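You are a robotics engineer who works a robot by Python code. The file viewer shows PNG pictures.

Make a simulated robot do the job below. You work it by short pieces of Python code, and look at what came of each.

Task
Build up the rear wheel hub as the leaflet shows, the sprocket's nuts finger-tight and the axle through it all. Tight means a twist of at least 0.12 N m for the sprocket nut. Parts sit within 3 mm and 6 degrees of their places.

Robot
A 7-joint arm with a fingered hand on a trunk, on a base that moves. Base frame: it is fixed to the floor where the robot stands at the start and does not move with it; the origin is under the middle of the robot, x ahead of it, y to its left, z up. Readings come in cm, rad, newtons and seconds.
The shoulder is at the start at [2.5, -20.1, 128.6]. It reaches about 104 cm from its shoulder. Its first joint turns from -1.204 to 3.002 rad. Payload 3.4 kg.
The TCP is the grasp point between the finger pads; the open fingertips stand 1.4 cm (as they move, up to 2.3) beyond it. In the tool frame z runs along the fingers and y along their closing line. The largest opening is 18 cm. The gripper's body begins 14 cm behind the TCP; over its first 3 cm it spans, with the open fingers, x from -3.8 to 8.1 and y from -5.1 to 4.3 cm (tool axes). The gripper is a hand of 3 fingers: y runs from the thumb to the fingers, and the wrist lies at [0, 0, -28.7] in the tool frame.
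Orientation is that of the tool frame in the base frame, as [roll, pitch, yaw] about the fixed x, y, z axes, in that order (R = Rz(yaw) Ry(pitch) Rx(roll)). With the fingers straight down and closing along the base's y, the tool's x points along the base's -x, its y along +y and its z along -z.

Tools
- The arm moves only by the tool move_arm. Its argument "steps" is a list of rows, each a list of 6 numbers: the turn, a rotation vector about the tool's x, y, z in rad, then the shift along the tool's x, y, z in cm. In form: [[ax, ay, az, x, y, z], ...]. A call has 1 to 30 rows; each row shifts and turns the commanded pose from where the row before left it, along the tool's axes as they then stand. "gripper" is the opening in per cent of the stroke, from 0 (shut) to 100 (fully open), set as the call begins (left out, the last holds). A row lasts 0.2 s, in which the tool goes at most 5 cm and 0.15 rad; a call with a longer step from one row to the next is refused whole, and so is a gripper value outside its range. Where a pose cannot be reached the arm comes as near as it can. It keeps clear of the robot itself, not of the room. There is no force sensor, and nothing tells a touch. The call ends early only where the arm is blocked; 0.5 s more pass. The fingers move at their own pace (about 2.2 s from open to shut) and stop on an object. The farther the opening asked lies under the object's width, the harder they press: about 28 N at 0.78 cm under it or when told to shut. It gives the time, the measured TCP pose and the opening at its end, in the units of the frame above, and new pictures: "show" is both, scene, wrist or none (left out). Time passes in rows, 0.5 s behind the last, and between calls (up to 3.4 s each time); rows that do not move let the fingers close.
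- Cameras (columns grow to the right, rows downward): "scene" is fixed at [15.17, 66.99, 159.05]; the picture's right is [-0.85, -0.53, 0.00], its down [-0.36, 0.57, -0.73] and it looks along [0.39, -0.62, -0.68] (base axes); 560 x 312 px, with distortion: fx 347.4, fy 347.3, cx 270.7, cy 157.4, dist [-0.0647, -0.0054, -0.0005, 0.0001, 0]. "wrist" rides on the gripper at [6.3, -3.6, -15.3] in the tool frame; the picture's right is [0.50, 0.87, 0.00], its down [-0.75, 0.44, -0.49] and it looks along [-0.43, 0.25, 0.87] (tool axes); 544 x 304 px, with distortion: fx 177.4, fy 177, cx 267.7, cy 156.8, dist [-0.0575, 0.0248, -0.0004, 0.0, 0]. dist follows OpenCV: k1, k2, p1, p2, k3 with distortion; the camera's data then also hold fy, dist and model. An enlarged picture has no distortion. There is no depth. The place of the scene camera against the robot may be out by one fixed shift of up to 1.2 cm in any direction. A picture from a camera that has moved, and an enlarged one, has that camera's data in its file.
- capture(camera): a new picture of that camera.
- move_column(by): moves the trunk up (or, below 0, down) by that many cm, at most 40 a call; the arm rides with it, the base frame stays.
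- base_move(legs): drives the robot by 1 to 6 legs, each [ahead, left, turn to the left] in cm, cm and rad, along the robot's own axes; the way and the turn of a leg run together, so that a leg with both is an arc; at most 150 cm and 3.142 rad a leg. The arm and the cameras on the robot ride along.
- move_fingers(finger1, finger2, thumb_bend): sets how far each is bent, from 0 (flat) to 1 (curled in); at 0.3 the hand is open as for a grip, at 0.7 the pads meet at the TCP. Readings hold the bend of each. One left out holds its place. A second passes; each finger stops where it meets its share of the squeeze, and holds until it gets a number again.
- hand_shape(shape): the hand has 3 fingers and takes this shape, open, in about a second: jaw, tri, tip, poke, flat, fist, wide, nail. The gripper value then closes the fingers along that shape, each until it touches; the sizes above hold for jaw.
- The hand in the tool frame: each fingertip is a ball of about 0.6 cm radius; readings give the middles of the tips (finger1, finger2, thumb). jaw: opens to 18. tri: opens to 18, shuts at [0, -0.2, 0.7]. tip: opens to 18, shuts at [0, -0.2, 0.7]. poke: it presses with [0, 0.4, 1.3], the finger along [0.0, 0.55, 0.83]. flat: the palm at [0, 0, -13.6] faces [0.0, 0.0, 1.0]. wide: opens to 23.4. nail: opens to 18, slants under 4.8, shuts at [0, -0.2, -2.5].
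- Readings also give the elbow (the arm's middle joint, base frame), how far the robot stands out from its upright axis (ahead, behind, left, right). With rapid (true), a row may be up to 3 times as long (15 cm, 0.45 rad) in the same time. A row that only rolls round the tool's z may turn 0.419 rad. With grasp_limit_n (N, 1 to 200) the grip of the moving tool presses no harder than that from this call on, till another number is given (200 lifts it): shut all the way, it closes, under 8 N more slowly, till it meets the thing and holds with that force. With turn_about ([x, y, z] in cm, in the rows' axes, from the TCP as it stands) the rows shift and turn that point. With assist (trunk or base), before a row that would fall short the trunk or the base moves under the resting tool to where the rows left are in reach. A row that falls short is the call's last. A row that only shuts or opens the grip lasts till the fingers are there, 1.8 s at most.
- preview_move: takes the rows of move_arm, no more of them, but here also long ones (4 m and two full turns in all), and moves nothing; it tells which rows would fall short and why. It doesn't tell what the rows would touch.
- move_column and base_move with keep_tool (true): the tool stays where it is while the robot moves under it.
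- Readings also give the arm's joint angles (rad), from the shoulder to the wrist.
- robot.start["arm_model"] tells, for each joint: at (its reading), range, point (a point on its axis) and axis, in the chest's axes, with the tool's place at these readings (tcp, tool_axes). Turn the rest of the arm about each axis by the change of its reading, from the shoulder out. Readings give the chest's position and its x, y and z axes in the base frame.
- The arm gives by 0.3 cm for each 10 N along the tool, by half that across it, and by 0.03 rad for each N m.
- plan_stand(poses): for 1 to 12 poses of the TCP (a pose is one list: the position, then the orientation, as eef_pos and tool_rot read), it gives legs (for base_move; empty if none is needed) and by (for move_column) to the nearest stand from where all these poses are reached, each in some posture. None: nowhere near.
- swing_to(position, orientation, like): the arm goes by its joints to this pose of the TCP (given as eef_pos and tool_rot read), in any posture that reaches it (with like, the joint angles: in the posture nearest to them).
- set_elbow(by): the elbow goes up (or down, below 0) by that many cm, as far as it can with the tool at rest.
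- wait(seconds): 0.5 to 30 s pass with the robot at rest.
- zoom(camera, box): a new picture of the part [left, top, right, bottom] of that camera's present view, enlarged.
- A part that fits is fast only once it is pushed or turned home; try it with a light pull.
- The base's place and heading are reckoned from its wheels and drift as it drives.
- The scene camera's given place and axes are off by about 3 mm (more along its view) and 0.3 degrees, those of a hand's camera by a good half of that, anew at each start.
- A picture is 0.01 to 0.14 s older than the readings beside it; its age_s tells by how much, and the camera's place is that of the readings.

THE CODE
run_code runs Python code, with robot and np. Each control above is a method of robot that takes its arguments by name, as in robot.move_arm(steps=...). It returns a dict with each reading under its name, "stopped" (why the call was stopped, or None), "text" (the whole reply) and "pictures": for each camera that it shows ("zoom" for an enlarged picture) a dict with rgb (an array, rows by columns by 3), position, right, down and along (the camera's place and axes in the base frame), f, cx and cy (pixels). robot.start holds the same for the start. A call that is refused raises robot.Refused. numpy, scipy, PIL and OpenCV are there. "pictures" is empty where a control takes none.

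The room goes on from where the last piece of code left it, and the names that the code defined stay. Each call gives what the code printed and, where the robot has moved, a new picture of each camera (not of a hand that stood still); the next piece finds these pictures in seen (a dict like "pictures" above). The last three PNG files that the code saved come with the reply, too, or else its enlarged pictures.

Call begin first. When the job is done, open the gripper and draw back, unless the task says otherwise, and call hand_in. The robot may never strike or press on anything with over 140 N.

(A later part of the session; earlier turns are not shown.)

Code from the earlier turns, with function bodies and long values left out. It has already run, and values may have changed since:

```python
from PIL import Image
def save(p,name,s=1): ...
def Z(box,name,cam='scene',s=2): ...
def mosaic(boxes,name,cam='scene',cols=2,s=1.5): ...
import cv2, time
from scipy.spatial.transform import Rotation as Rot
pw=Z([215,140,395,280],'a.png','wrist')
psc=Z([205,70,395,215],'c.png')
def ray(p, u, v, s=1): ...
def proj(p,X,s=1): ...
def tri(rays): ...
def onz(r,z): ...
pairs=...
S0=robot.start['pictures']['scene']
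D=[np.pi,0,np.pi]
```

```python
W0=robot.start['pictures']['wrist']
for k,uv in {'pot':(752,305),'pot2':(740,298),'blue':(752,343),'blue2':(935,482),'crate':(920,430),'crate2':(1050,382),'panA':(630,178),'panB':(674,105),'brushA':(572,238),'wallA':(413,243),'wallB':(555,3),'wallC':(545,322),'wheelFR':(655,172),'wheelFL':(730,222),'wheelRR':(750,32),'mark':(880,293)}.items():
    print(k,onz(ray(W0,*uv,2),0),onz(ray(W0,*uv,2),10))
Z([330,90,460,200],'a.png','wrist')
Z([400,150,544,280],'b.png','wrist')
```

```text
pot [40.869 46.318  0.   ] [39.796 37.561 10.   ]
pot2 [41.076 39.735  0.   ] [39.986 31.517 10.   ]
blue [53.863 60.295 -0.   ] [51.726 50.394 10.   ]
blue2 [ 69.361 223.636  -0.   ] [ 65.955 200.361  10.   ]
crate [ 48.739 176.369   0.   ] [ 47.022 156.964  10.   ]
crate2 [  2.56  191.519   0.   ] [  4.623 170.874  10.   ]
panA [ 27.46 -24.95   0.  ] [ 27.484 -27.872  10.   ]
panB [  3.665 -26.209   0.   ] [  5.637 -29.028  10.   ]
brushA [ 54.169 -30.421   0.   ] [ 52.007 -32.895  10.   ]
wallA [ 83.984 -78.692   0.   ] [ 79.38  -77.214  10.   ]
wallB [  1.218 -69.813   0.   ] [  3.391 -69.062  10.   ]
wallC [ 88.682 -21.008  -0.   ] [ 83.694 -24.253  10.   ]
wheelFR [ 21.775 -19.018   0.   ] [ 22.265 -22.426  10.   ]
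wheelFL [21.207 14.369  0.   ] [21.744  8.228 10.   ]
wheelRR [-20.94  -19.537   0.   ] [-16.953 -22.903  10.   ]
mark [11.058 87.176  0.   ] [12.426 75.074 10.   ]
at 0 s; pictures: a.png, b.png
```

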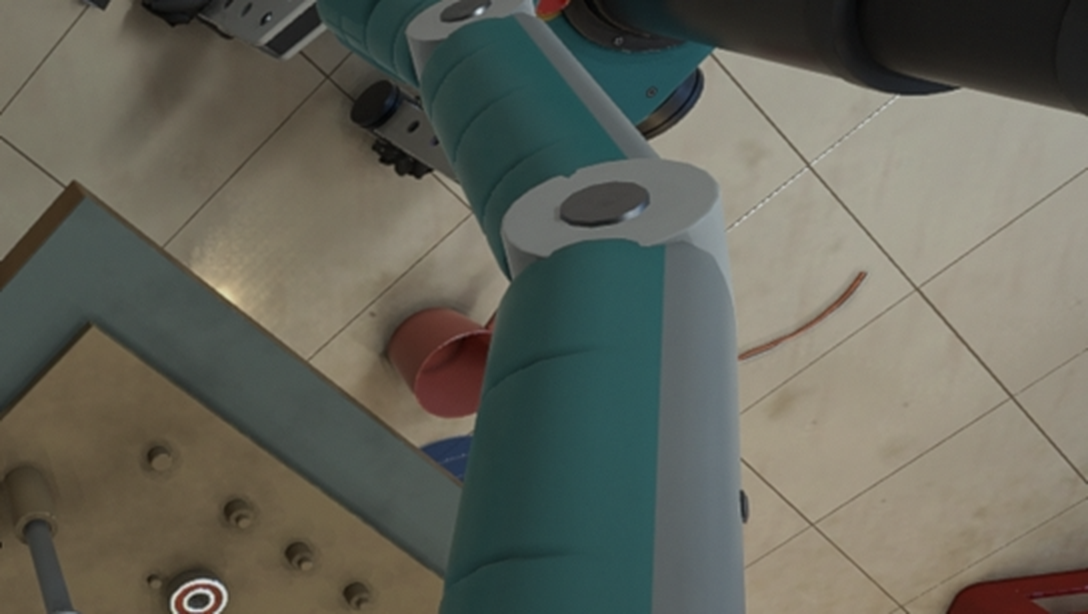

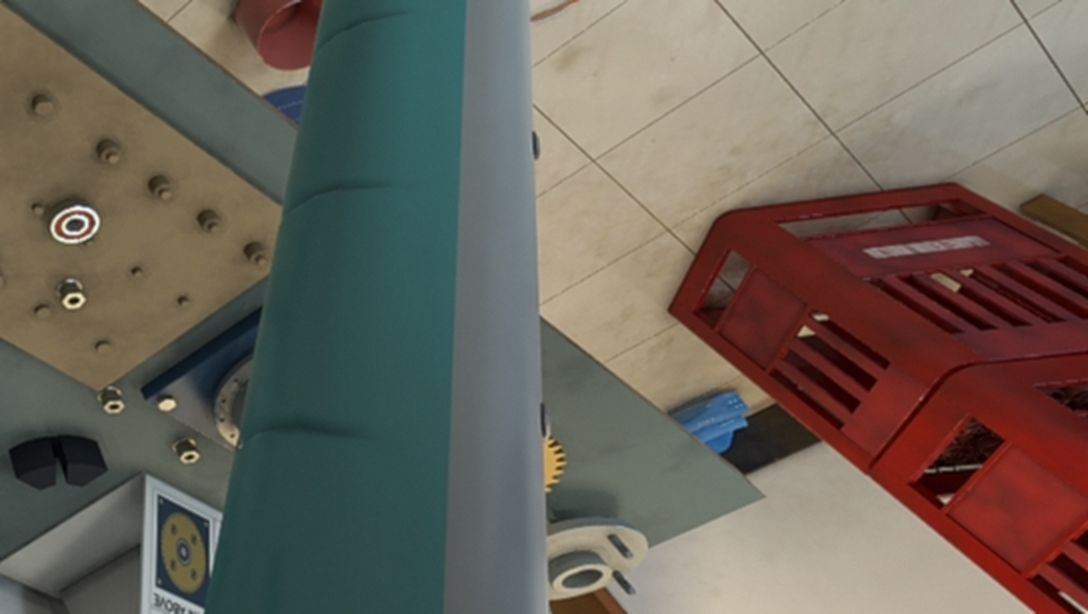

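```python
from scipy.optimize import least_squares
AM=robot.start['arm_model']
q0=np.array(AM['at']);QR=np.array(AM['range']);PT=np.array(AM['point']);AX=np.array(AM['axis']);AX/=np.linalg.norm(AX,axis=1)[:,None]
T0=np.array(AM['tcp']);R0=np.array(AM['tool_axes']).T
def fk(q,full=False):
    R=np.eye(3);t=np.zeros(3);pts=[]
    for i in range(7):
        pts.append(R@PT[i]+t)
        Ri=Rot.from_rotvec(AX[i]*(q[i]-q0[i])).as_matrix()
        t=t+R@(PT[i]-Ri@PT[i]);R=R@Ri
    return (R@T0+t,R@R0,np.array(pts)) if full else (R@T0+t,R@R0)
def Rdown(yaw):  # yaw=0: tool x along base -x
    return Rot.from_euler('xyz',[np.pi,0,np.pi+yaw]).as_matrix()
def ik(p,R,chest,qi,Rc=np.eye(3),w=0.02):
    pc=Rc.T@(np.array(p)-chest);Rl=Rc.T@R
    mid=QR.mean(1);hw=(QR[:,1]-QR[:,0])/2
    def f(q):
        a,b=fk(q)
        return np.r_[a-pc,30*Rot.from_matrix(Rl.T@b).as_rotvec(),w*5*((q-mid)/hw)**3]
    s=least_squares(f,np.clip(qi,QR[:,0]+1e-3,QR[:,1]-1e-3),bounds=(QR[:,0],QR[:,1]))
    q=s.x;err=np.linalg.norm(s.fun[:6])
    return q,err,np.min(np.minimum(q-QR[:,0],QR[:,1]-q)[:6]),Rc@fk(q,True)[2][3]+chest
print(fk(q0))
tg={'carrier':(58.6,41,85),'spr':(56,23,81),'hub':(54.3,2.5,88),'hubhi':(54.3,2.5,107),'collar':(43,0,81),'bb':(85,-7,81),'d1':(77,-45,81),'wD':(51.7,-42.6,78),'red':(50,-24,81)}
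for base in [(15,10),(20,10),(15,15)]:
  for h in (128.6,118):
    ch=np.array([base[0]+0.9,base[1]-0.7,h]);print(base,h)
    for k,p in tg.items():
        q,e,m,el=ik(p,Rdown(0),ch,q0); print('  ',k,q.round(2),round(e,2),round(m,2),el.round(0))
```

```text
(array([ 33.69, -55.7 , -20.2 ]), array([[-1.   , -0.   ,  0.018],
       [-0.001,  1.   , -0.013],
       [-0.018, -0.013, -1.   ]]))
(15, 10) 128.6
   carrier [ 1.29 -0.32 -1.7   1.3   1.33 -1.46  0.08] 0.0 0.08 [ 52.   5. 119.]
   spr [ 1.28  0.16 -1.81  1.89  1.2  -1.39  0.23] 0.0 0.56 [ 54. -13. 117.]
   hub [ 1.38  0.73 -1.78  2.36  1.24 -1.43  0.09] 0.0 0.16 [ 48. -33. 123.]
   hubhi [ 1.94  0.73 -1.72  2.4   1.83 -1.44  0.06] 0.0 0.12 [ 47. -33. 140.]
   collar [ 0.24  0.63 -1.04  2.51  0.59 -1.99 -0.23] 0.0 0.0 [ 27. -31.  98.]
   bb [ 1.26  0.41 -1.54  1.12  1.36 -1.36 -0.85] 0.0 0.65 [ 53. -23. 118.]
   d1 [ 1.14  0.91 -1.35  1.01  1.42 -1.33 -1.48] 0.0 0.68 [ 42. -38. 119.]
   wD [ 0.28  1.53 -0.89  1.97  1.28 -1.03 -1.07] 0.0 0.55 [ 21. -48. 126.]
   red [ 0.59  1.39 -1.18  2.36  1.03 -1.28 -0.56] 0.0 0.16 [ 24. -47. 122.]
(15, 10) 118
   carrier [ 1.56 -0.31 -1.67  1.39  1.57 -1.47  0.13] 0.0 0.09 [ 53.   5. 117.]
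   spr [ 1.56  0.16 -1.79  2.    1.47 -1.37  0.28] 0.0 0.51 [ 56. -13. 117.]
   hub [ 1.71  0.74 -1.77  2.42  1.57 -1.42  0.1 ] 0.0 0.09 [ 48. -33. 122.]
   hubhi [ 2.14  0.72 -1.62  2.28  2.12 -1.54 -0.03] 0.0 0.24 [ 44. -33. 135.]
   collar [ 0.77  0.66 -1.13  2.51  1.22 -2.01  0.09] 5.04 0.0 [ 41. -31.  96.]
   bb [ 1.47  0.48 -1.63  1.26  1.52 -1.44 -0.78] 0.0 0.57 [ 53. -25. 115.]
   d1 [ 1.38  1.01 -1.49  1.16  1.52 -1.45 -1.41] 0.0 0.56 [ 41. -41. 114.]
   wD [ 0.18  1.74 -0.65  2.1   1.49 -1.08 -1.1 ] 0.0 0.41 [ 19. -48. 124.]
   red [ 0.84  1.5  -1.14  2.49  1.31 -1.43 -0.57] 0.0 0.02 [ 23. -48. 116.]
(20, 10) 128.6
   carrier [ 1.29 -0.3  -1.73  1.46  1.31 -1.47  0.23] 0.0 0.1 [ 57.   4. 118.]
   spr [ 1.27  0.16 -1.85  2.01  1.16 -1.41  0.36] 0.0 0.5 [ 59. -13. 117.]
   hub [ 1.36  0.75 -1.81  2.49  1.17 -1.46  0.21] 0.0 0.02 [ 52. -34. 122.]
   hubhi [ 2.65  0.39 -2.34  2.51  2.19 -0.77 -0.12] 0.01 0.0 [ 42. -22. 160.]
   collar [ 0.11  0.59 -1.05  2.51  0.44 -2.01 -0.27] 2.61 0.0 [ 28. -29.  96.]
   bb [ 1.25  0.55 -1.58  1.41  1.33 -1.35 -0.69] 0.0 0.65 [ 56. -27. 118.]
   d1 [ 1.07  1.08 -1.34  1.29  1.41 -1.3  -1.36] 0.0 0.7 [ 42. -42. 120.]
   wD [ 0.18  1.67 -0.95  2.08  1.25 -0.86 -1.  ] 0.0 0.44 [ 24. -49. 131.]
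   red [ 0.33  1.49 -1.04  2.47  0.94 -1.21 -0.5 ] 0.0 0.05 [ 26. -48. 124.]
(20, 10) 118
   carrier [ 1.57 -0.3  -1.68  1.55  1.57 -1.46  0.27] 0.0 0.1 [ 59.   4. 118.]
   spr [ 1.57  0.15 -1.81  2.13  1.44 -1.36  0.42] 0.0 0.38 [ 61. -13. 117.]
   hub [ 1.02  0.63 -1.07  2.51  1.44 -2.01  0.17] 1.18 0.0 [ 51. -31. 102.]
   hubhi [ 2.17  0.75 -1.56  2.41  2.18 -1.52  0.08] 0.0 0.11 [ 48. -34. 136.]
   collar [ 0.81  0.62 -1.22  2.51  1.26 -2.01  0.19] 8.28 0.0 [ 47. -30.  96.]
   bb [ 1.48  0.6  -1.66  1.53  1.51 -1.42 -0.64] 0.0 0.58 [ 56. -29. 115.]
   d1 [ 1.34  1.16 -1.47  1.41  1.5  -1.44 -1.32] 0.0 0.57 [ 40. -44. 115.]
   wD [ 0.41  1.85 -0.97  2.21  1.47 -0.98 -1.09] 0.0 0.3 [ 21. -48. 127.]
   red [ 2.23  1.58 -2.57  2.51  1.36 -1.39 -0.62] 2.71 0.0 [ 25. -48. 117.]
(15, 15) 128.6
   carrier [ 1.33 -0.18 -1.73  1.5   1.34 -1.43  0.14] 0.0 0.22 [ 54.   5. 119.]
   spr [ 1.28  0.29 -1.82  1.99  1.17 -1.39  0.21] 0.0 0.52 [ 54. -13. 117.]
   hub [ 1.33  0.87 -1.73  2.39  1.22 -1.45 -0.02] 0.0 0.12 [ 44. -32. 122.]
   hubhi [ 1.93  0.88 -1.72  2.44  1.83 -1.48 -0.04] 0.0 0.08 [ 43. -33. 138.]
   collar [ 0.05  0.64 -0.78  2.51  0.54 -2.01 -0.45] 0.81 0.0 [ 22. -26.  97.]
   bb [ 1.25  0.48 -1.52  1.12  1.36 -1.36 -0.92] 0.0 0.65 [ 52. -20. 118.]
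   d1 [ 1.15  0.83 -1.3   0.75  1.42 -1.34 -1.68] 0.0 0.67 [ 44. -31. 118.]
   wD [ 0.26  1.55 -0.87  1.85  1.37 -1.   -1.22] 0.0 0.66 [ 21. -43. 126.]
   red [ 0.43  1.48 -1.02  2.3   1.09 -1.2  -0.69] 0.0 0.22 [ 22. -43. 124.]
(15, 15) 118
   carrier [ 1.59 -0.17 -1.7   1.58  1.59 -1.44  0.18] 0.0 0.23 [ 55.   5. 118.]
   spr [ 1.56  0.29 -1.8   2.11  1.44 -1.37  0.26] 0.0 0.4 [ 55. -13. 117.]
   hub [ 1.69  0.89 -1.75  2.46  1.55 -1.45 -0.  ] 0.0 0.05 [ 44. -33. 121.]
   hubhi [ 2.16  0.85 -1.63  2.32  2.11 -1.58 -0.11] 0.0 0.2 [ 41. -32. 134.]
   collar [ 0.65  0.78 -0.95  2.51  1.23 -2.01 -0.09] 6.05 0.0 [ 37. -30.  96.]
   bb [ 1.46  0.56 -1.62  1.26  1.52 -1.44 -0.86] 0.0 0.57 [ 52. -23. 114.]
   d1 [ 1.37  0.97 -1.46  0.96  1.52 -1.46 -1.58] 0.0 0.55 [ 42. -35. 114.]
   wD [ 0.25  1.75 -0.72  1.98  1.56 -1.08 -1.25] 0.0 0.54 [ 19. -43. 124.]
   red [-0.15  1.74 -0.24  2.43  1.39 -1.18 -0.69] 0.0 0.09 [ 22. -43. 124.]
at 0 s; pictures: none, as the robot has not moved
```

```python
ST={'r':robot.start}
def upd(r):
    if 'eef_pos' in r: ST['r']=r
    if r.get('stopped'): print('STOPPED:',r['stopped'])
    return r
def pose(r=None):
    r=r or ST['r']; return np.array(r['eef_pos'],float),Rot.from_euler('xyz',r['tool_rot']).as_matrix()
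def info():
    r=ST['r']; p,R=pose()
    yaw=np.degrees(np.arctan2(-R[1,0],-R[0,0]))
    print('t',r['t'],'pos',p,'yaw %.1f'%yaw,'zaxis',R[:,2],'w',r['width'],'q',np.round(r['joint angles'],2),'elb',r['elbow'],'base',r['robot x, y, heading'],'chest',r['chest position'])
def rows_between(p0,Ra,p1,Rb,v=4.0,w=0.14):
    rv=Rot.from_matrix(Ra.T@Rb).as_rotvec()
    ang=np.linalg.norm(rv)
    n=max(1,int(np.ceil(max(np.linalg.norm(p1-p0)/v,ang/w))))
    rows=[];R=Ra.copy();dR=Rot.from_rotvec(rv/n).as_matrix()
    for i in range(n):
        rows.append(list(rv/n)+list(R.T@((p1-p0)/n)));R=R@dR
    return rows
def send(rows,**kw):
    r=None
    for i in range(0,len(rows),30):
        r=upd(robot.move_arm(steps=[[float(x) for x in a] for a in rows[i:i+30]],**kw))
        if r.get('stopped'): break
    return r
def goto(p=None,R=None,v=4.0,w=0.14,**kw):
    p0,Ra=pose()
    p=p0 if p is None else np.array(p,float); R=Ra if R is None else R
    return send(rows_between(p0,Ra,p,R,v,w),**kw)
r=upd(robot.base_move(legs=[[12,9,0]]));print(r['text'])
```

```text
t: 2.2
eef_pos: [45.97, -48.64, 106.59]
tool_rot: [3.138, -0.003, 3.141]
width: 17.99
shape: jaw
bend: [0.3, 0.3, 0.3]
fingertips: [[8.34, 4.75, 0.7], [-8.27, 4.8, 0.68], [-0.03, -9.62, 0.68]]
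joint angles: [1.253, 1.799, -1.093, 2.079, 1.71, -1.669, -1.267]
elbow: [9.25, -49.33, 131.84]
trunk travel left (down, up): [-39.2, 15.0]
robot x, y, heading: [11.77, 8.46, -0.003]
stands out: [43.3, 27.1, 25.6, 68.0]
chest position: [12.66, 8.3, 128.6]
chest axes: [[0.9998, -0.0016, -0.0188], [0.0017, 1.0, 0.0056], [0.0187, -0.0056, 0.9998]]
at 2 s; pictures: scene, wrist
```

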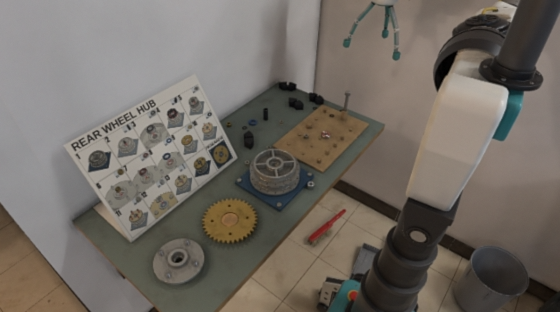

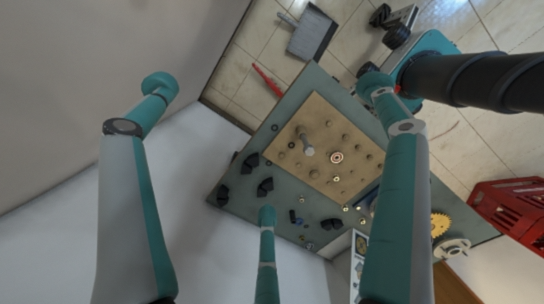

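```python
SIZE={'scene':(560,312),'wrist':(544,304)}
def camnow(cam):
    # camera data at present pose
    if cam=='scene': return S0
    return robot.capture(camera='wrist')['pictures']['wrist']
def zoomat(cam,X,k=6,c=None):
    c=c or camnow(cam); W,H=SIZE[cam]
    u,v=proj(c,X); w,h=W/k,H/k
    l=np.clip(u-w/2,0,W-w);t=np.clip(v-h/2,0,H-h)
    p=robot.zoom(camera=cam,box=[int(round(l)),int(round(t)),int(round(l+w)),int(round(t+h))])['pictures']['zoom']
    return p
def big(cam,box,k):
    W,H=SIZE[cam]; w,h=W/k,H/k
    nx=max(1,int(np.ceil((box[2]-box[0])/(w*0.9))));ny=max(1,int(np.ceil((box[3]-box[1])/(h*0.88))))
    ls=np.linspace(box[0],box[2]-w,nx) if nx>1 else [(box[0]+box[2]-w)/2]
    ts=np.linspace(box[1],box[3]-h,ny) if ny>1 else [(box[1]+box[3]-h)/2]
    ps=[]
    for t in ts:
        for l in ls:
            l=np.clip(l,0,W-w);t=np.clip(t,0,H-h)
            ps.append(robot.zoom(camera=cam,box=[int(round(l)),int(round(t)),int(round(l+w)),int(round(t+h))])['pictures']['zoom'])
    F=np.median([p['f'] for p in ps])
    x0=min((-p['cx'])/p['f'] for p in ps);x1=max((W-1-p['cx'])/p['f'] for p in ps)
    y0=min((-p['cy'])/p['f'] for p in ps);y1=max((H-1-p['cy'])/p['f'] for p in ps)
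    cx,cy=-x0*F,-y0*F;OW,OH=int((x1-x0)*F)+1,int((y1-y0)*F)+1
    acc=np.zeros((OH,OW,3));ws=np.zeros((OH,OW))
    yy,xx=np.mgrid[:H,:W];wt=np.minimum(np.minimum(xx+1,W-xx),np.minimum(yy+1,H-yy)).astype('float32')
    for p in ps:
        s=F/p['f'];M=np.array([[s,0,cx-s*p['cx']],[0,s,cy-s*p['cy']]])
        a=cv2.warpAffine(p['rgb'].astype('float32'),M,(OW,OH),flags=cv2.INTER_CUBIC,borderMode=cv2.BORDER_REPLICATE);b=cv2.warpAffine(wt,M,(OW,OH))
        acc+=a*b[...,None];ws+=b
    o={k_:v for k_,v in ps[0].items() if k_!='rgb'}
    o.update(rgb=np.clip(acc/np.maximum(ws,1e-6)[...,None],0,255).astype('uint8'),f=F,cx=cx,cy=cy,cam=cam)
    o['pose']=pose()
    return o
r=goto([56,-25,104],Rdown(0));info()
t0=time.time();B1=big('wrist',[130,80,420,304],3);print(time.time()-t0,B1['rgb'].shape);save(B1,'a.png')
print({k:v for k,v in B1.items() if k!='rgb'})
print(robot.wait(seconds=0.5)['text'])
```

```text
t 5.0 pos [ 55.95 -24.63 104.34] yaw -0.1 zaxis [-0.003 -0.001 -1.   ] w 17.99 q [ 1.31  1.28 -1.09  2.27  1.64 -1.78 -0.59] elb [28.2, -47.14, 125.81] base [11.57, 8.76, -0.002] chest [12.93, 8.02, 128.36]
3.2679245471954346 (672, 874, 3)
{'position': array([ 49.46, -28.3 , 119.6 ]), 'right': array([-0.498,  0.867,  0.002]), 'down': array([0.756, 0.433, 0.491]), 'along': array([ 0.425,  0.247, -0.871]), 'f': np.float64(515.8499999999999), 'cx': np.float64(414.927187864644), 'cy': np.float64(232.01290571870166), 'age_s': 0.072, 'cam': 'wrist', 'pose': (array([ 55.95, -24.63, 104.34]), array([[-1.   ,  0.002, -0.003],
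       [ 0.002,  1.   , -0.001],
       [ 0.003, -0.001, -1.   ]]))}
t: 5.5
eef_pos: [55.91, -24.46, 104.31]
tool_rot: [-3.139, -0.002, 3.14]
width: 17.99
shape: jaw
bend: [0.3, 0.3, 0.3]
fingertips: [[8.34, 4.75, 0.7], [-8.27, 4.8, 0.68], [-0.03, -9.62, 0.68]]
joint angles: [1.307, 1.276, -1.094, 2.272, 1.641, -1.784, -0.588]
elbow: [28.2, -47.14, 125.81]
trunk travel left (down, up): [-39.2, 15.0]
robot x, y, heading: [12.04, 8.74, 0.0]
stands out: [53.1, 27.0, 25.6, 64.5]
chest position: [12.76, 8.43, 128.27]
chest axes: [[0.9998, -0.0017, -0.0206], [0.0018, 1.0, 0.0049], [0.0205, -0.0049, 0.9998]]
at 5 s; pictures: scene, wrist, a.png
```

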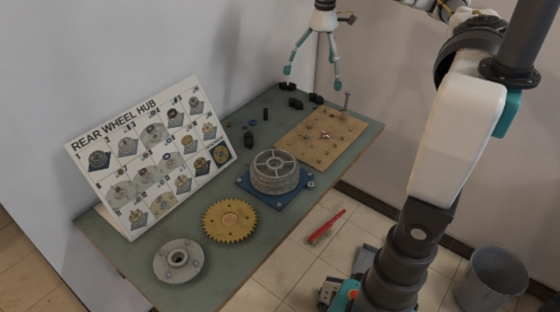

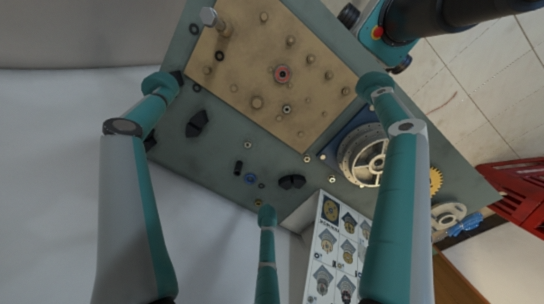

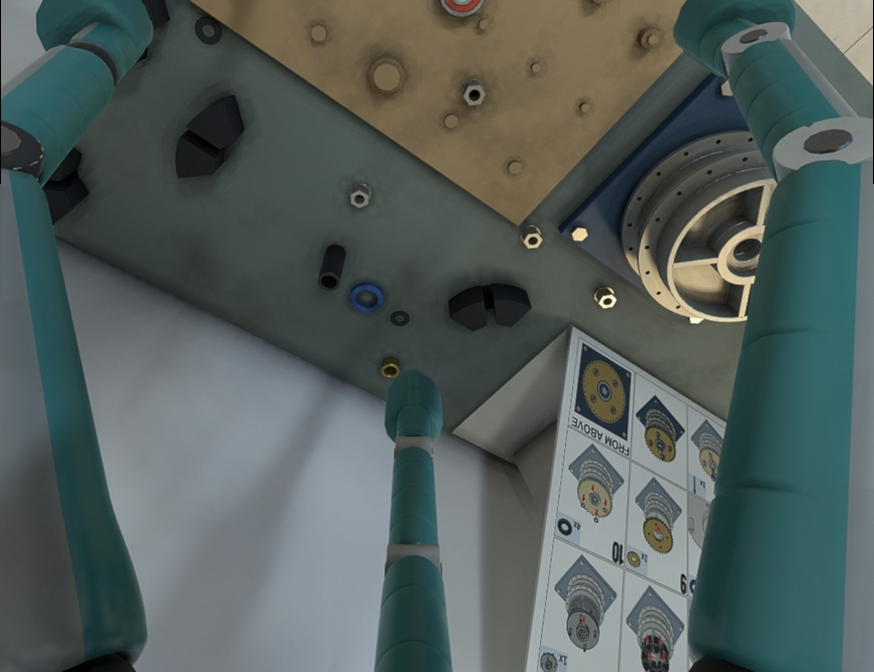

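```python
for i in range(6):
    r=upd(robot.wait(seconds=0.5)); c=robot.capture(camera='wrist')
    print(r['t'],r['eef_pos'],r['tool_rot'],r['joint angles'],r['robot x, y, heading'],r['chest position'],c['pictures']['wrist']['position'],c['pictures']['wrist']['along'].tolist(),c['pictures']['wrist']['right'].tolist())
print(c.keys()); print(c['text'])
```

```text
6.0 [55.85, -24.51, 104.41] [-3.139, -0.002, 3.14] [1.307, 1.278, -1.094, 2.272, 1.641, -1.784, -0.588] [12.04, 8.71, 0.0] [12.76, 8.24, 128.24] [ 49.47 -28.2  119.74] [0.4238, 0.2449, -0.872] [-0.4975, 0.8674, 0.0018]
6.5 [55.85, -24.5, 104.41] [-3.139, -0.002, 3.14] [1.307, 1.278, -1.094, 2.272, 1.641, -1.784, -0.588] [12.04, 8.71, 0.0] [12.76, 8.23, 128.24] [ 49.48 -28.19 119.74] [0.4238, 0.245, -0.872] [-0.4977, 0.8673, 0.0017]
7.0 [55.85, -24.5, 104.42] [-3.139, -0.002, 3.14] [1.307, 1.278, -1.094, 2.272, 1.641, -1.784, -0.588] [12.04, 8.71, 0.0] [12.76, 8.22, 128.24] [ 49.48 -28.19 119.74] [0.4238, 0.245, -0.872] [-0.4978, 0.8673, 0.0016]
7.5 [55.85, -24.49, 104.42] [-3.139, -0.002, 3.14] [1.307, 1.278, -1.094, 2.272, 1.641, -1.784, -0.588] [12.03, 8.71, 0.0] [12.76, 8.22, 128.24] [ 49.48 -28.18 119.74] [0.4238, 0.245, -0.872] [-0.4978, 0.8673, 0.0016]
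8.0 [55.86, -24.49, 104.42] [-3.139, -0.002, 3.14] [1.307, 1.278, -1.094, 2.272, 1.641, -1.784, -0.588] [12.03, 8.71, 0.0] [12.76, 8.22, 128.24] [ 49.48 -28.18 119.74] [0.4238, 0.245, -0.8719] [-0.4978, 0.8673, 0.0016]
8.5 [55.85, -24.49, 104.42] [-3.139, -0.002, 3.14] [1.307, 1.278, -1.094, 2.272, 1.641, -1.784, -0.588] [12.03, 8.71, 0.0] [12.76, 8.22, 128.24] [ 49.48 -28.18 119.74] [0.4238, 0.245, -0.872] [-0.4978, 0.8673, 0.0016]
dict_keys(['stopped', 'text', 'taken', 'pictures'])
taken
at 9 s; pictures: scene, wrist
```

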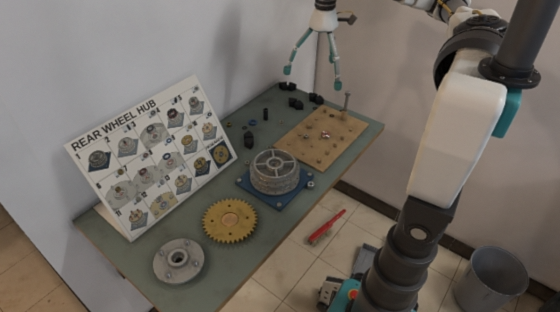

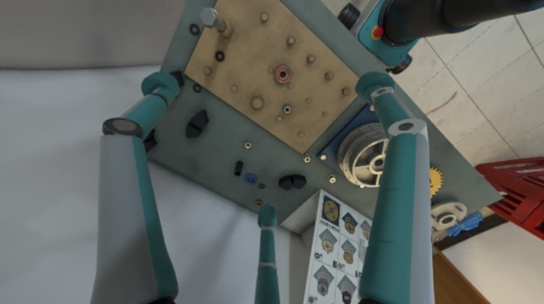

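```python
CAMT=np.array([6.3,-3.6,-15.3])
def settle(s=1.0):
    return upd(robot.wait(seconds=s))
VIEWS={}
R=Rdown(0)
goto(np.array([54.3,2.5,0])-R@CAMT*[1,1,0]+[0,0,99],R);settle();info()
VIEWS['h0']=big('wrist',[120,0,430,304],3);save(VIEWS['h0'],'a.png')
p=zoomat('wrist',[54.3,2.5,86],6);save(p,'b.png',2)
```

```text
t 12.5 pos [60.65  6.18 99.06] yaw -0.1 zaxis [-0.002 -0.003 -1.   ] w 17.99 q [ 1.4   0.53 -1.38  2.07  1.47 -1.74 -0.05] elb [48.53, -27.9, 122.44] base [12.04, 8.71, 0.0] chest [12.88, 8.57, 128.62]
at 12 s; pictures: scene, wrist, a.png, b.png
```

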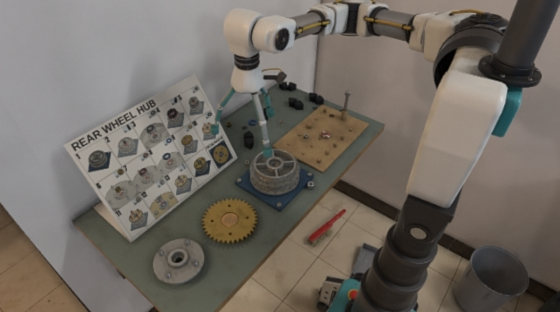

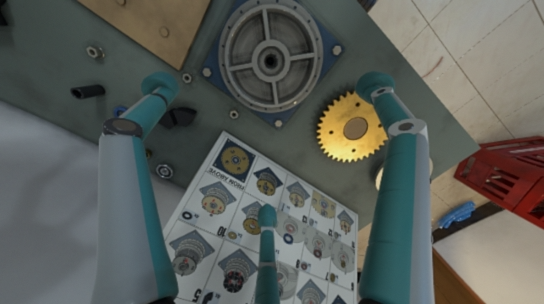

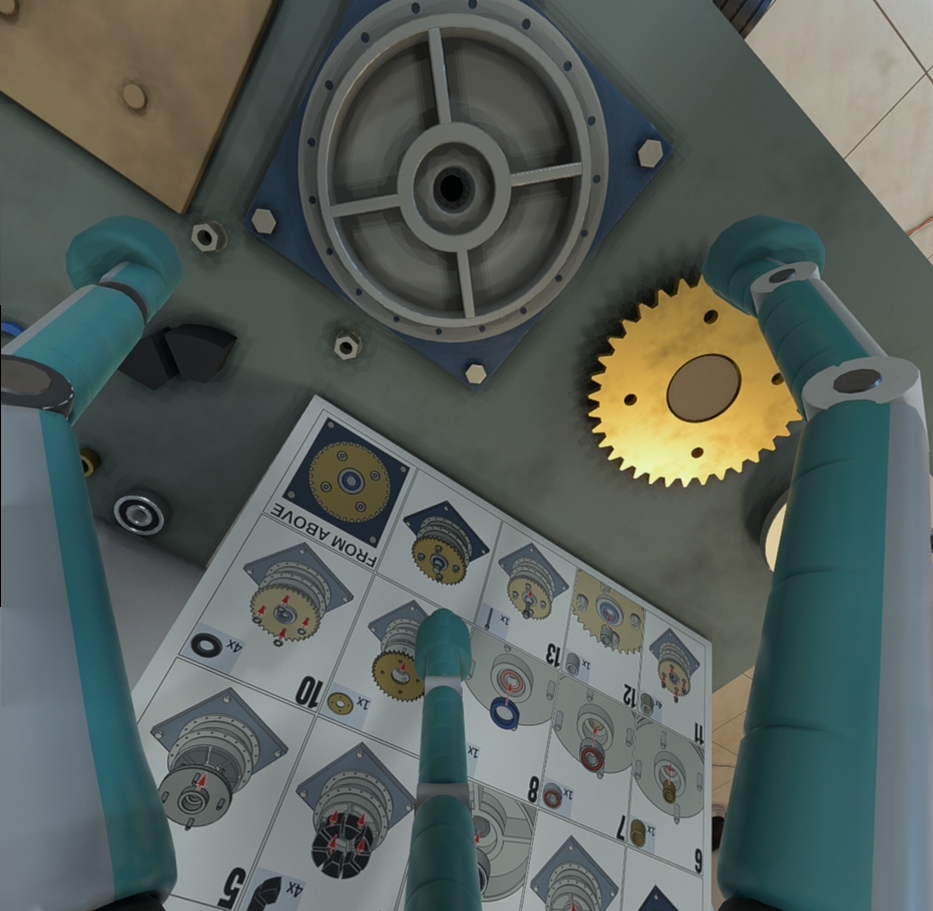

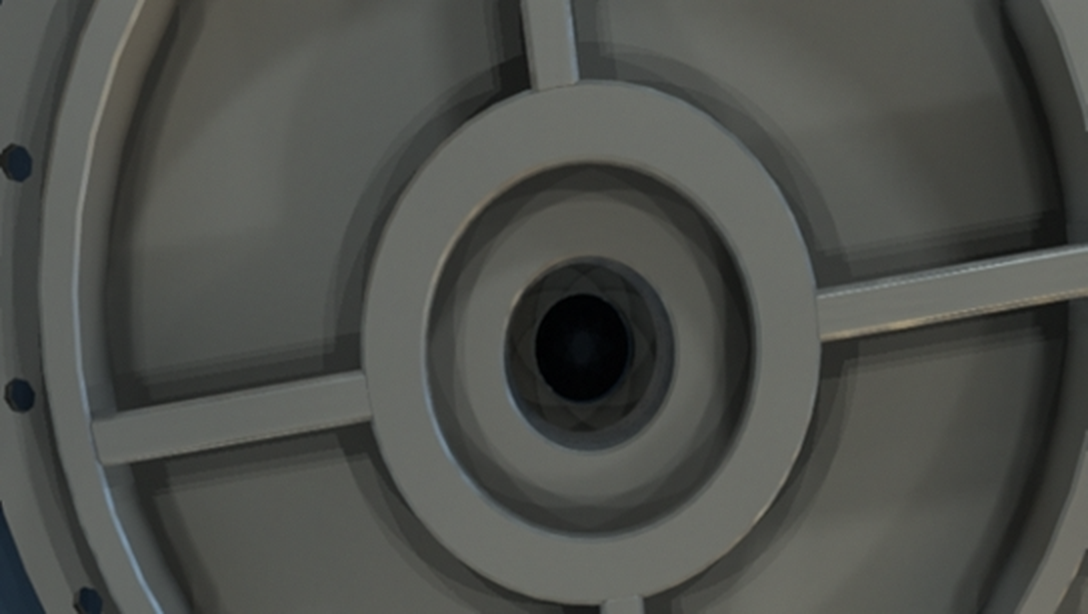

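```python
for nm,pos,yaw in [('h1',[56,0,101],-70),('h2',[54,2,101],-140),('h3',[54,2,101],70),('h4',[54,6,101],140),('h5',[52,0,95],30),('h6',[52,12,100],-20)]:
    if nm=='h3': goto(pos,Rdown(-30),w=0.3) if 0 else goto(pos,Rdown(-30))
    goto(pos,Rdown(np.radians(yaw)) if 0 else Rdown(np.radians(yaw))) if 0 else None
    break
def RD(deg): return Rdown(np.radians(deg))
def curyaw():
    R=pose()[1]; return np.degrees(np.arctan2(-R[1,0],-R[0,0]))
for nm,pos,yaw in [('h1',[56,0,101],-70),('h2',[54,2,101],-140),(None,[54,2,101],-30),('h3',[54,2,101],70),('h4',[54,6,101],140),('h5',[52,0,95],30),('h6',[52,12,100],-20)]:
    goto(pos,RD(yaw))
    if nm:
        settle();info()
        VIEWS[nm]=big('wrist',[100,0,440,304],3)
def sheet(ims,name,cols=3,w=560):
    ims=[Image.fromarray(np.asarray(i['rgb'] if isinstance(i,dict) else i).astype('uint8')) for i in ims]
    ims=[i.resize((w,int(i.height*w/i.width)),Image.LANCZOS) for i in ims]
    h=max(i.height for i in ims);rows=(len(ims)+cols-1)//cols
    M=Image.new('RGB',(w*cols,h*rows))
    for k,i in enumerate(ims): M.paste(i,((k%cols)*w,(k//cols)*h))
    M.save(name)
sheet([VIEWS['h%d'%i] for i in range(1,7)],'a.png',3,480)
```

```text
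t 16.4 pos [ 56.11  -0.03 100.81] yaw -69.7 zaxis [ 0.002  0.006 -1.   ] w 17.99 q [ 1.37  0.72 -1.3   2.29  1.52 -1.77  1.19] elb [44.76, -34.12, 123.06] base [12.04, 8.71, 0.0] chest [12.79, 8.44, 128.62]
t 19.7 pos [ 53.85   1.95 100.83] yaw -140.2 zaxis [ 0.004 -0.001 -1.   ] w 17.99 q [ 1.42  0.69 -1.36  2.34  1.55 -1.74  2.51] elb [45.88, -33.26, 123.82] base [12.03, 8.71, 0.0] chest [12.78, 8.53, 128.58]
t 27.1 pos [ 54.03   2.07 101.09] yaw 69.8 zaxis [-0.006 -0.009 -1.   ] w 17.99 q [ 1.44  0.68 -1.37  2.32  1.56 -1.74 -1.15] elb [46.37, -32.6, 124.43] base [12.03, 8.71, 0.0] chest [12.89, 8.53, 128.58]
t 30.4 pos [ 54.1    5.86 100.96] yaw 140.1 zaxis [ 0.006  0.007 -1.   ] w 17.99 q [ 1.44  0.58 -1.39  2.29  1.53 -1.72 -2.33] elb [48.01, -29.96, 124.24] base [12.03, 8.71, 0.0] chest [12.87, 8.39, 128.77]
t 34.8 pos [51.87  0.2  94.96] yaw 30.3 zaxis [-0.004  0.004 -1.   ] w 17.99 q [ 1.28  0.75 -1.41  2.4   1.38 -1.7  -0.48] elb [43.39, -35.09, 119.93] base [12.03, 8.71, 0.0] chest [12.84, 8.47, 128.65]
t 37.7 pos [ 51.94  11.83 100.09] yaw -20.0 zaxis [-0.001 -0.001 -1.   ] w 17.99 q [ 1.42  0.42 -1.41  2.25  1.51 -1.75  0.59] elb [50.43, -24.06, 123.25] base [12.03, 8.71, 0.0] chest [12.81, 8.6, 128.65]
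at 38 s; pictures: scene, wrist, a.png
```

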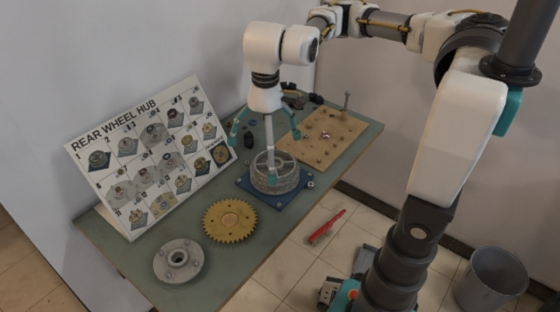

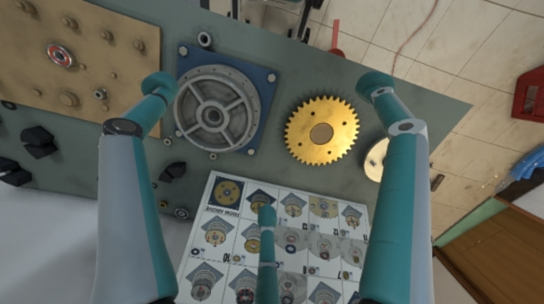

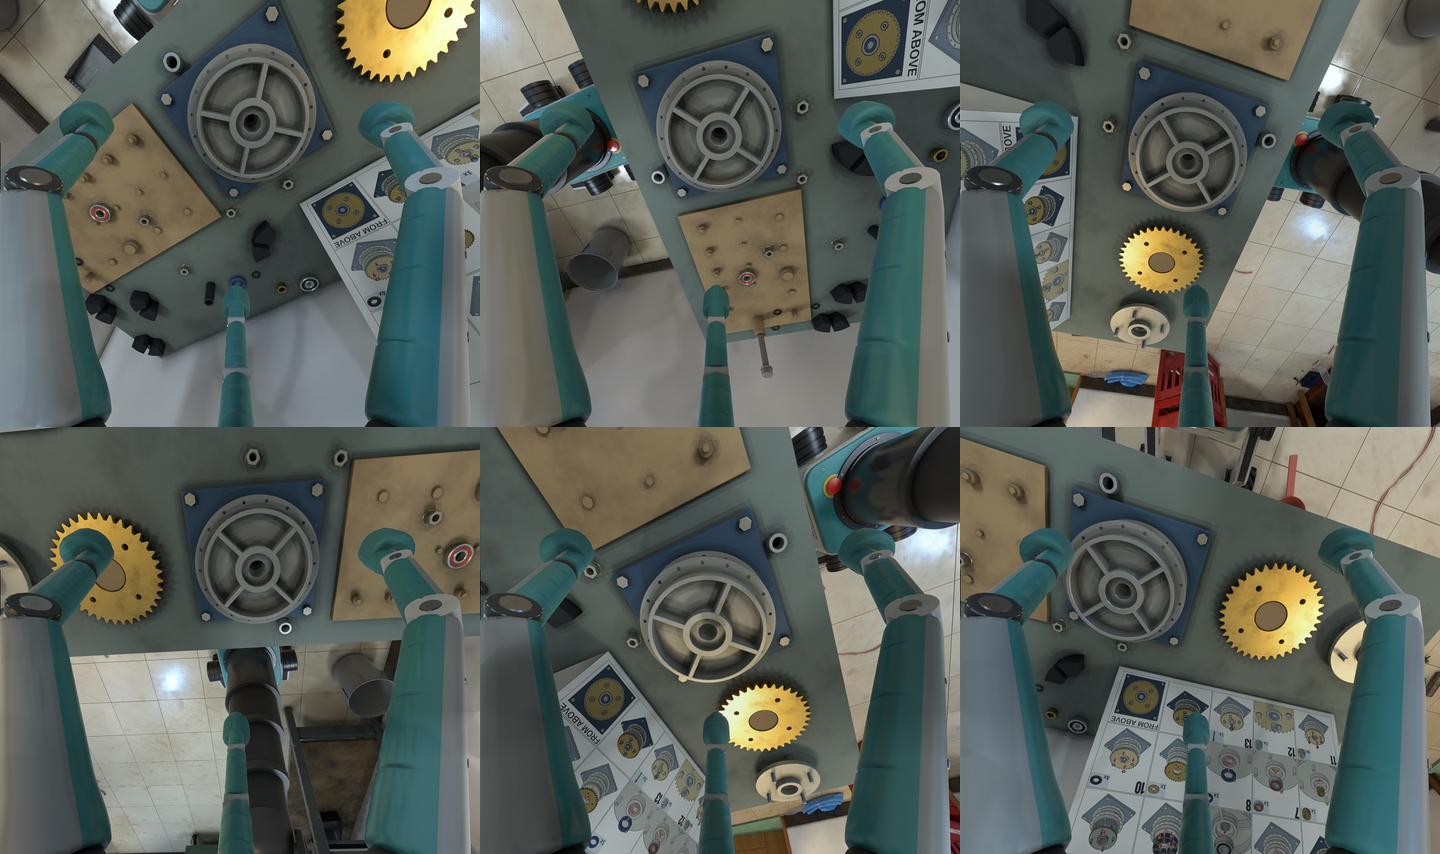

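```python
goto([48,-22,108],RD(0));settle();info()
VIEWS['s']=big('scene',[60,70,390,300],5)
VIEWS['h7']=big('wrist',[100,0,440,304],3)
print(VIEWS['s']['rgb'].shape)
def rect(p,c,half,ppc,ex=(0,-1,0),ey=(-1,0,0),hy=None):
    # rectified view on plane through c; image right=ex, image down=ey
    hy=hy or half
    nx=int(2*half*ppc);ny=int(2*hy*ppc);ex=np.array(ex,float);ey=np.array(ey,float)
    a=(np.arange(nx)-(nx-1)/2)/ppc;b=(np.arange(ny)-(ny-1)/2)/ppc
    X=np.array(c,float)+a[None,:,None]*ex+b[:,None,None]*ey
    uv=proj(p,X.reshape(-1,3)).reshape(ny,nx,2).astype('float32')
    front=((X-p['position'])@np.array(p['along']))>0.1
    uv[~front]=-100
    im=cv2.remap(np.asarray(p['rgb']).astype('uint8'),uv[...,0],uv[...,1],cv2.INTER_CUBIC)
    def toW(u,v): return np.array(c,float)+(u-(nx-1)/2)/ppc*ex+(v-(ny-1)/2)/ppc*ey
    return im,toW
# leaflet plane from corner triangulation
S=VIEWS['s'];save(S,'a.png')
im,_=rect(S,[64,0,80],52,12,hy=32);Image.fromarray(im).save('b.png')
```

```text
t 43.7 pos [ 47.68 -21.79 107.86] yaw -0.6 zaxis [ 0.004 -0.003 -1.   ] w 17.99 q [ 2.78  1.27 -2.54  2.51  1.89 -1.46 -0.49] elb [21.85, -47.46, 139.78] base [12.04, 8.71, 0.0] chest [12.73, 8.28, 128.62]
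(1176, 1683, 3)
at 44 s; pictures: scene, wrist, a.png, b.png
```

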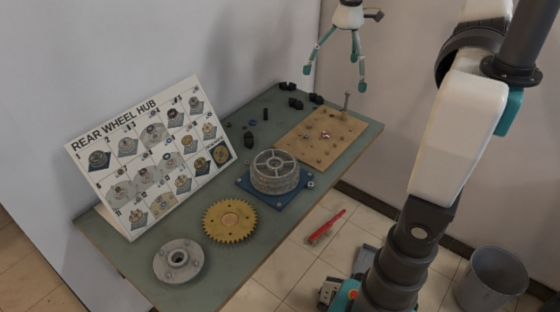

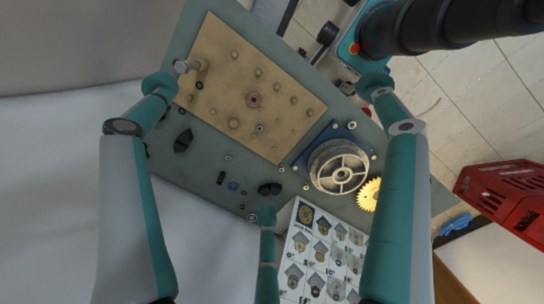

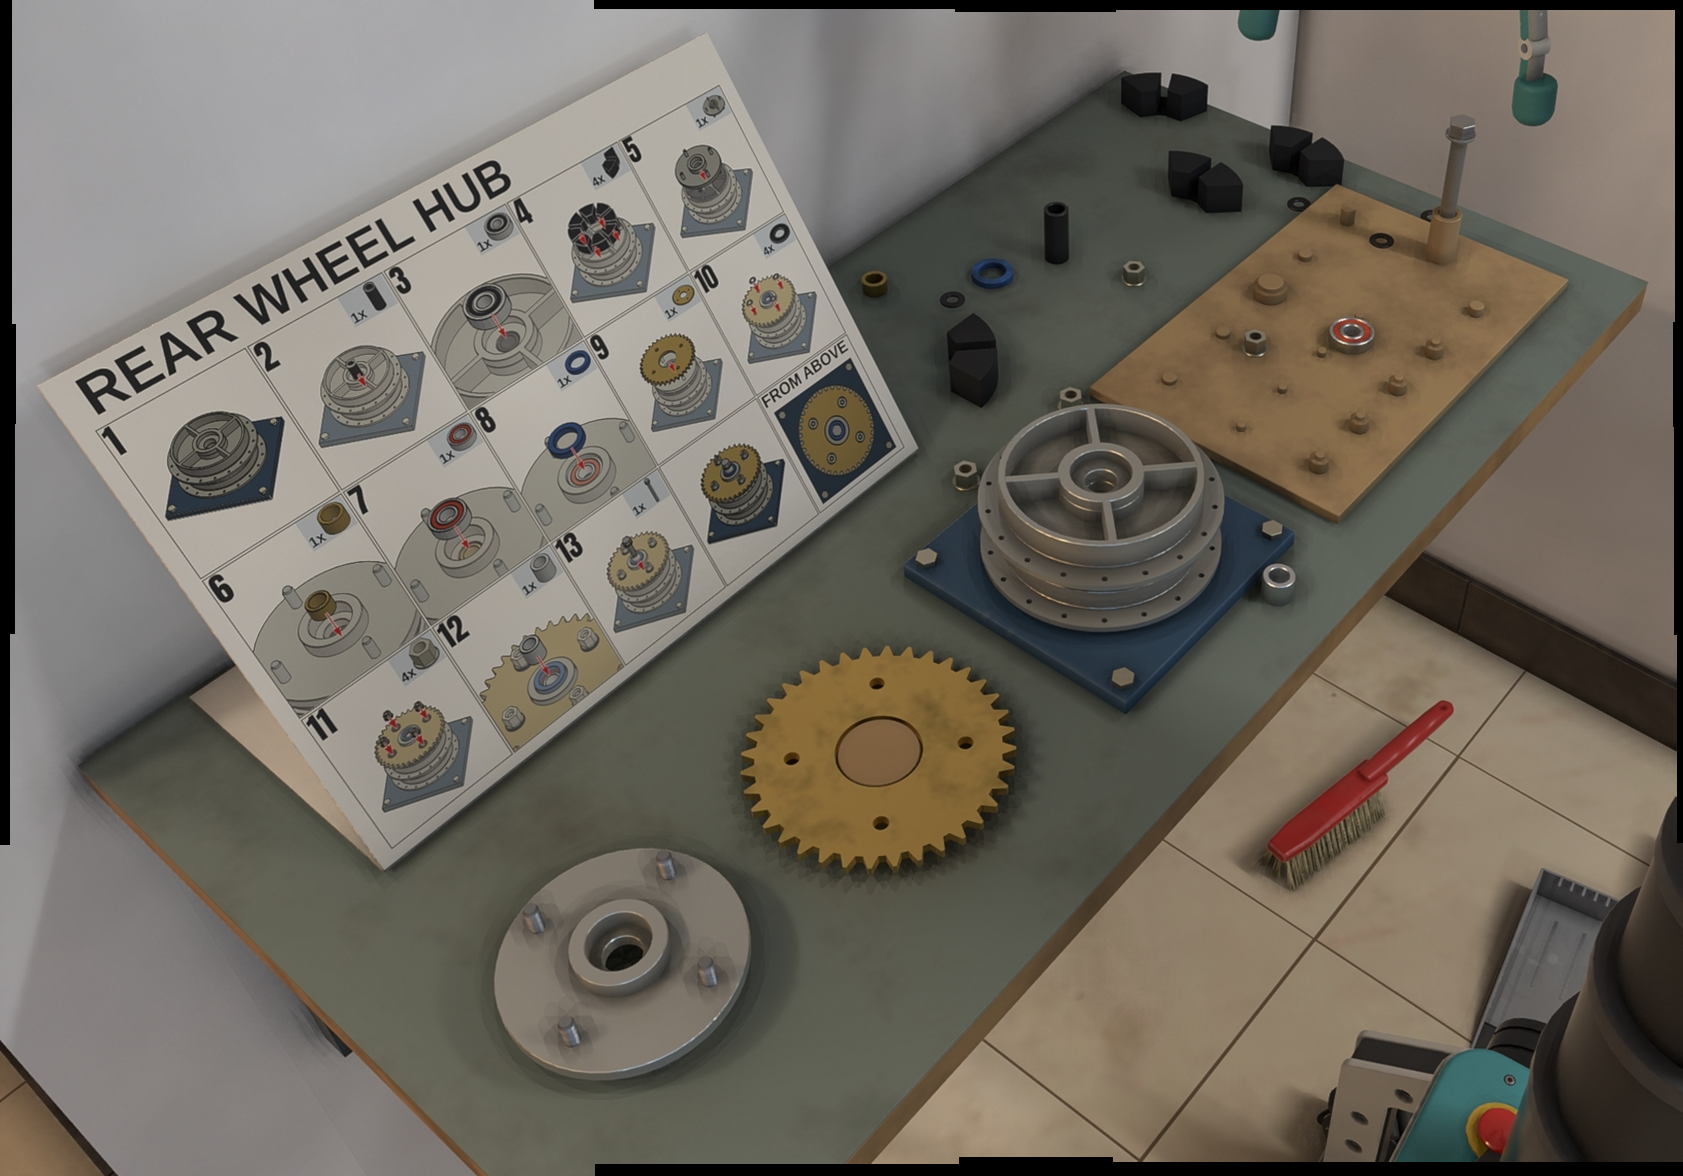

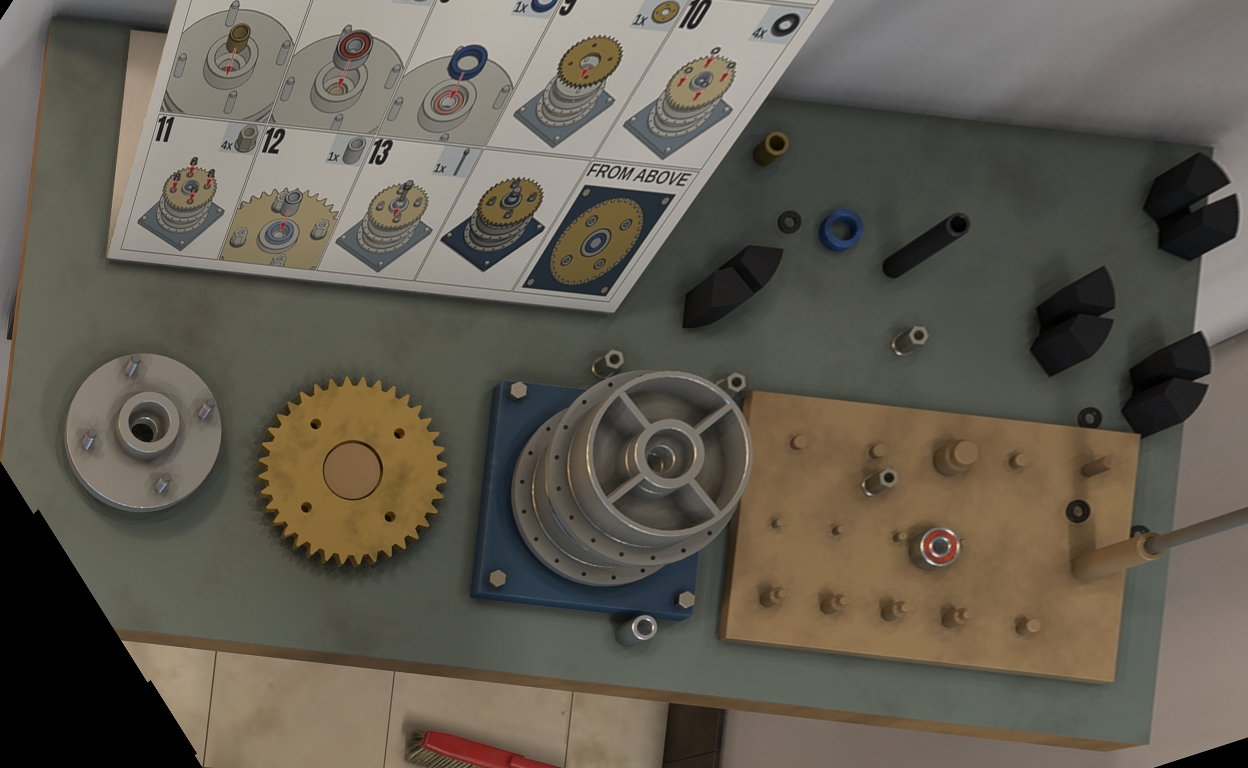

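```python
from scipy.ndimage import map_coordinates, gaussian_filter
def gray(p): 
    if '_g' not in p: p['_g']=gaussian_filter(np.asarray(p['rgb']).astype('float32'),(0.7,0.7,0))
    return p['_g']
def circ(c,n=72,a0=0,a1=360):
    a=np.radians(np.linspace(a0,a1,n,endpoint=(a1-a0)<360))
    return np.stack([c[0]+c[3]*np.cos(a),c[1]+c[3]*np.sin(a),np.full(n,c[2])],1)
def overlay(p,cs=(),pts=(),s=2,crop=None,lines=()):
    im=cv2.resize(np.asarray(p['rgb']).astype('uint8'),None,fx=s,fy=s,interpolation=cv2.INTER_CUBIC)
    cols=[(255,0,0),(0,255,0),(0,128,255),(255,255,0),(255,0,255),(0,255,255)]
    for i,c in enumerate(cs):
        for u,v in proj(p,circ(c,60),s):
            if abs(u)<1e4 and abs(v)<1e4: cv2.circle(im,(int(round(u)),int(round(v))),1,cols[i%6],-1)
    for i,X in enumerate(pts):
        u,v=proj(p,X,s); cv2.drawMarker(im,(int(round(u)),int(round(v))),cols[i%6],cv2.MARKER_CROSS,12,1)
    for i,L in enumerate(lines):
        uv=proj(p,L,s); cv2.polylines(im,[np.round(uv*16).astype('int32')],False,cols[i%6],1,cv2.LINE_AA,4)
    if crop is not None:
        u,v=proj(p,crop[0],s);h=int(crop[1]);u=int(u);v=int(v)
        im=cv2.getRectSubPix(im,(2*h,2*h),(float(u),float(v)))
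    return im
# first: rectified hub in each view at z=87
ims=[rect(VIEWS[k],[54.3,2.5,87],10,18)[0] for k in ['h0','h1','h2','h3','h4','h5','h6','s']]
sheet(ims,'a.png',4,360)
# leaflet plane
h0=VIEWS['h0']
print(tri([ray(S,917,448),ray(h0,317,394)]))
print(tri([ray(S,386,868),ray(h0,712,644)]))
print(tri([ray(S,780,233),ray(h0,206,644)]))
print(tri([ray(S,566,439),ray(h0,504,713)]))
print(tri([ray(S,318,601),ray(h0,669,793)]))
```

```text
(array([69.74 ,  1.344, 80.563]), [0.12, 0.12])
(array([74.4  , 43.041, 80.324]), [0.122, 0.122])
(array([78.425,  2.316, 95.565]), [0.036, 0.036])
(array([79.042, 21.402, 92.384]), [0.027, 0.027])
(array([80.894, 37.481, 92.376]), [0.055, 0.055])
at 44 s; pictures: a.png
```

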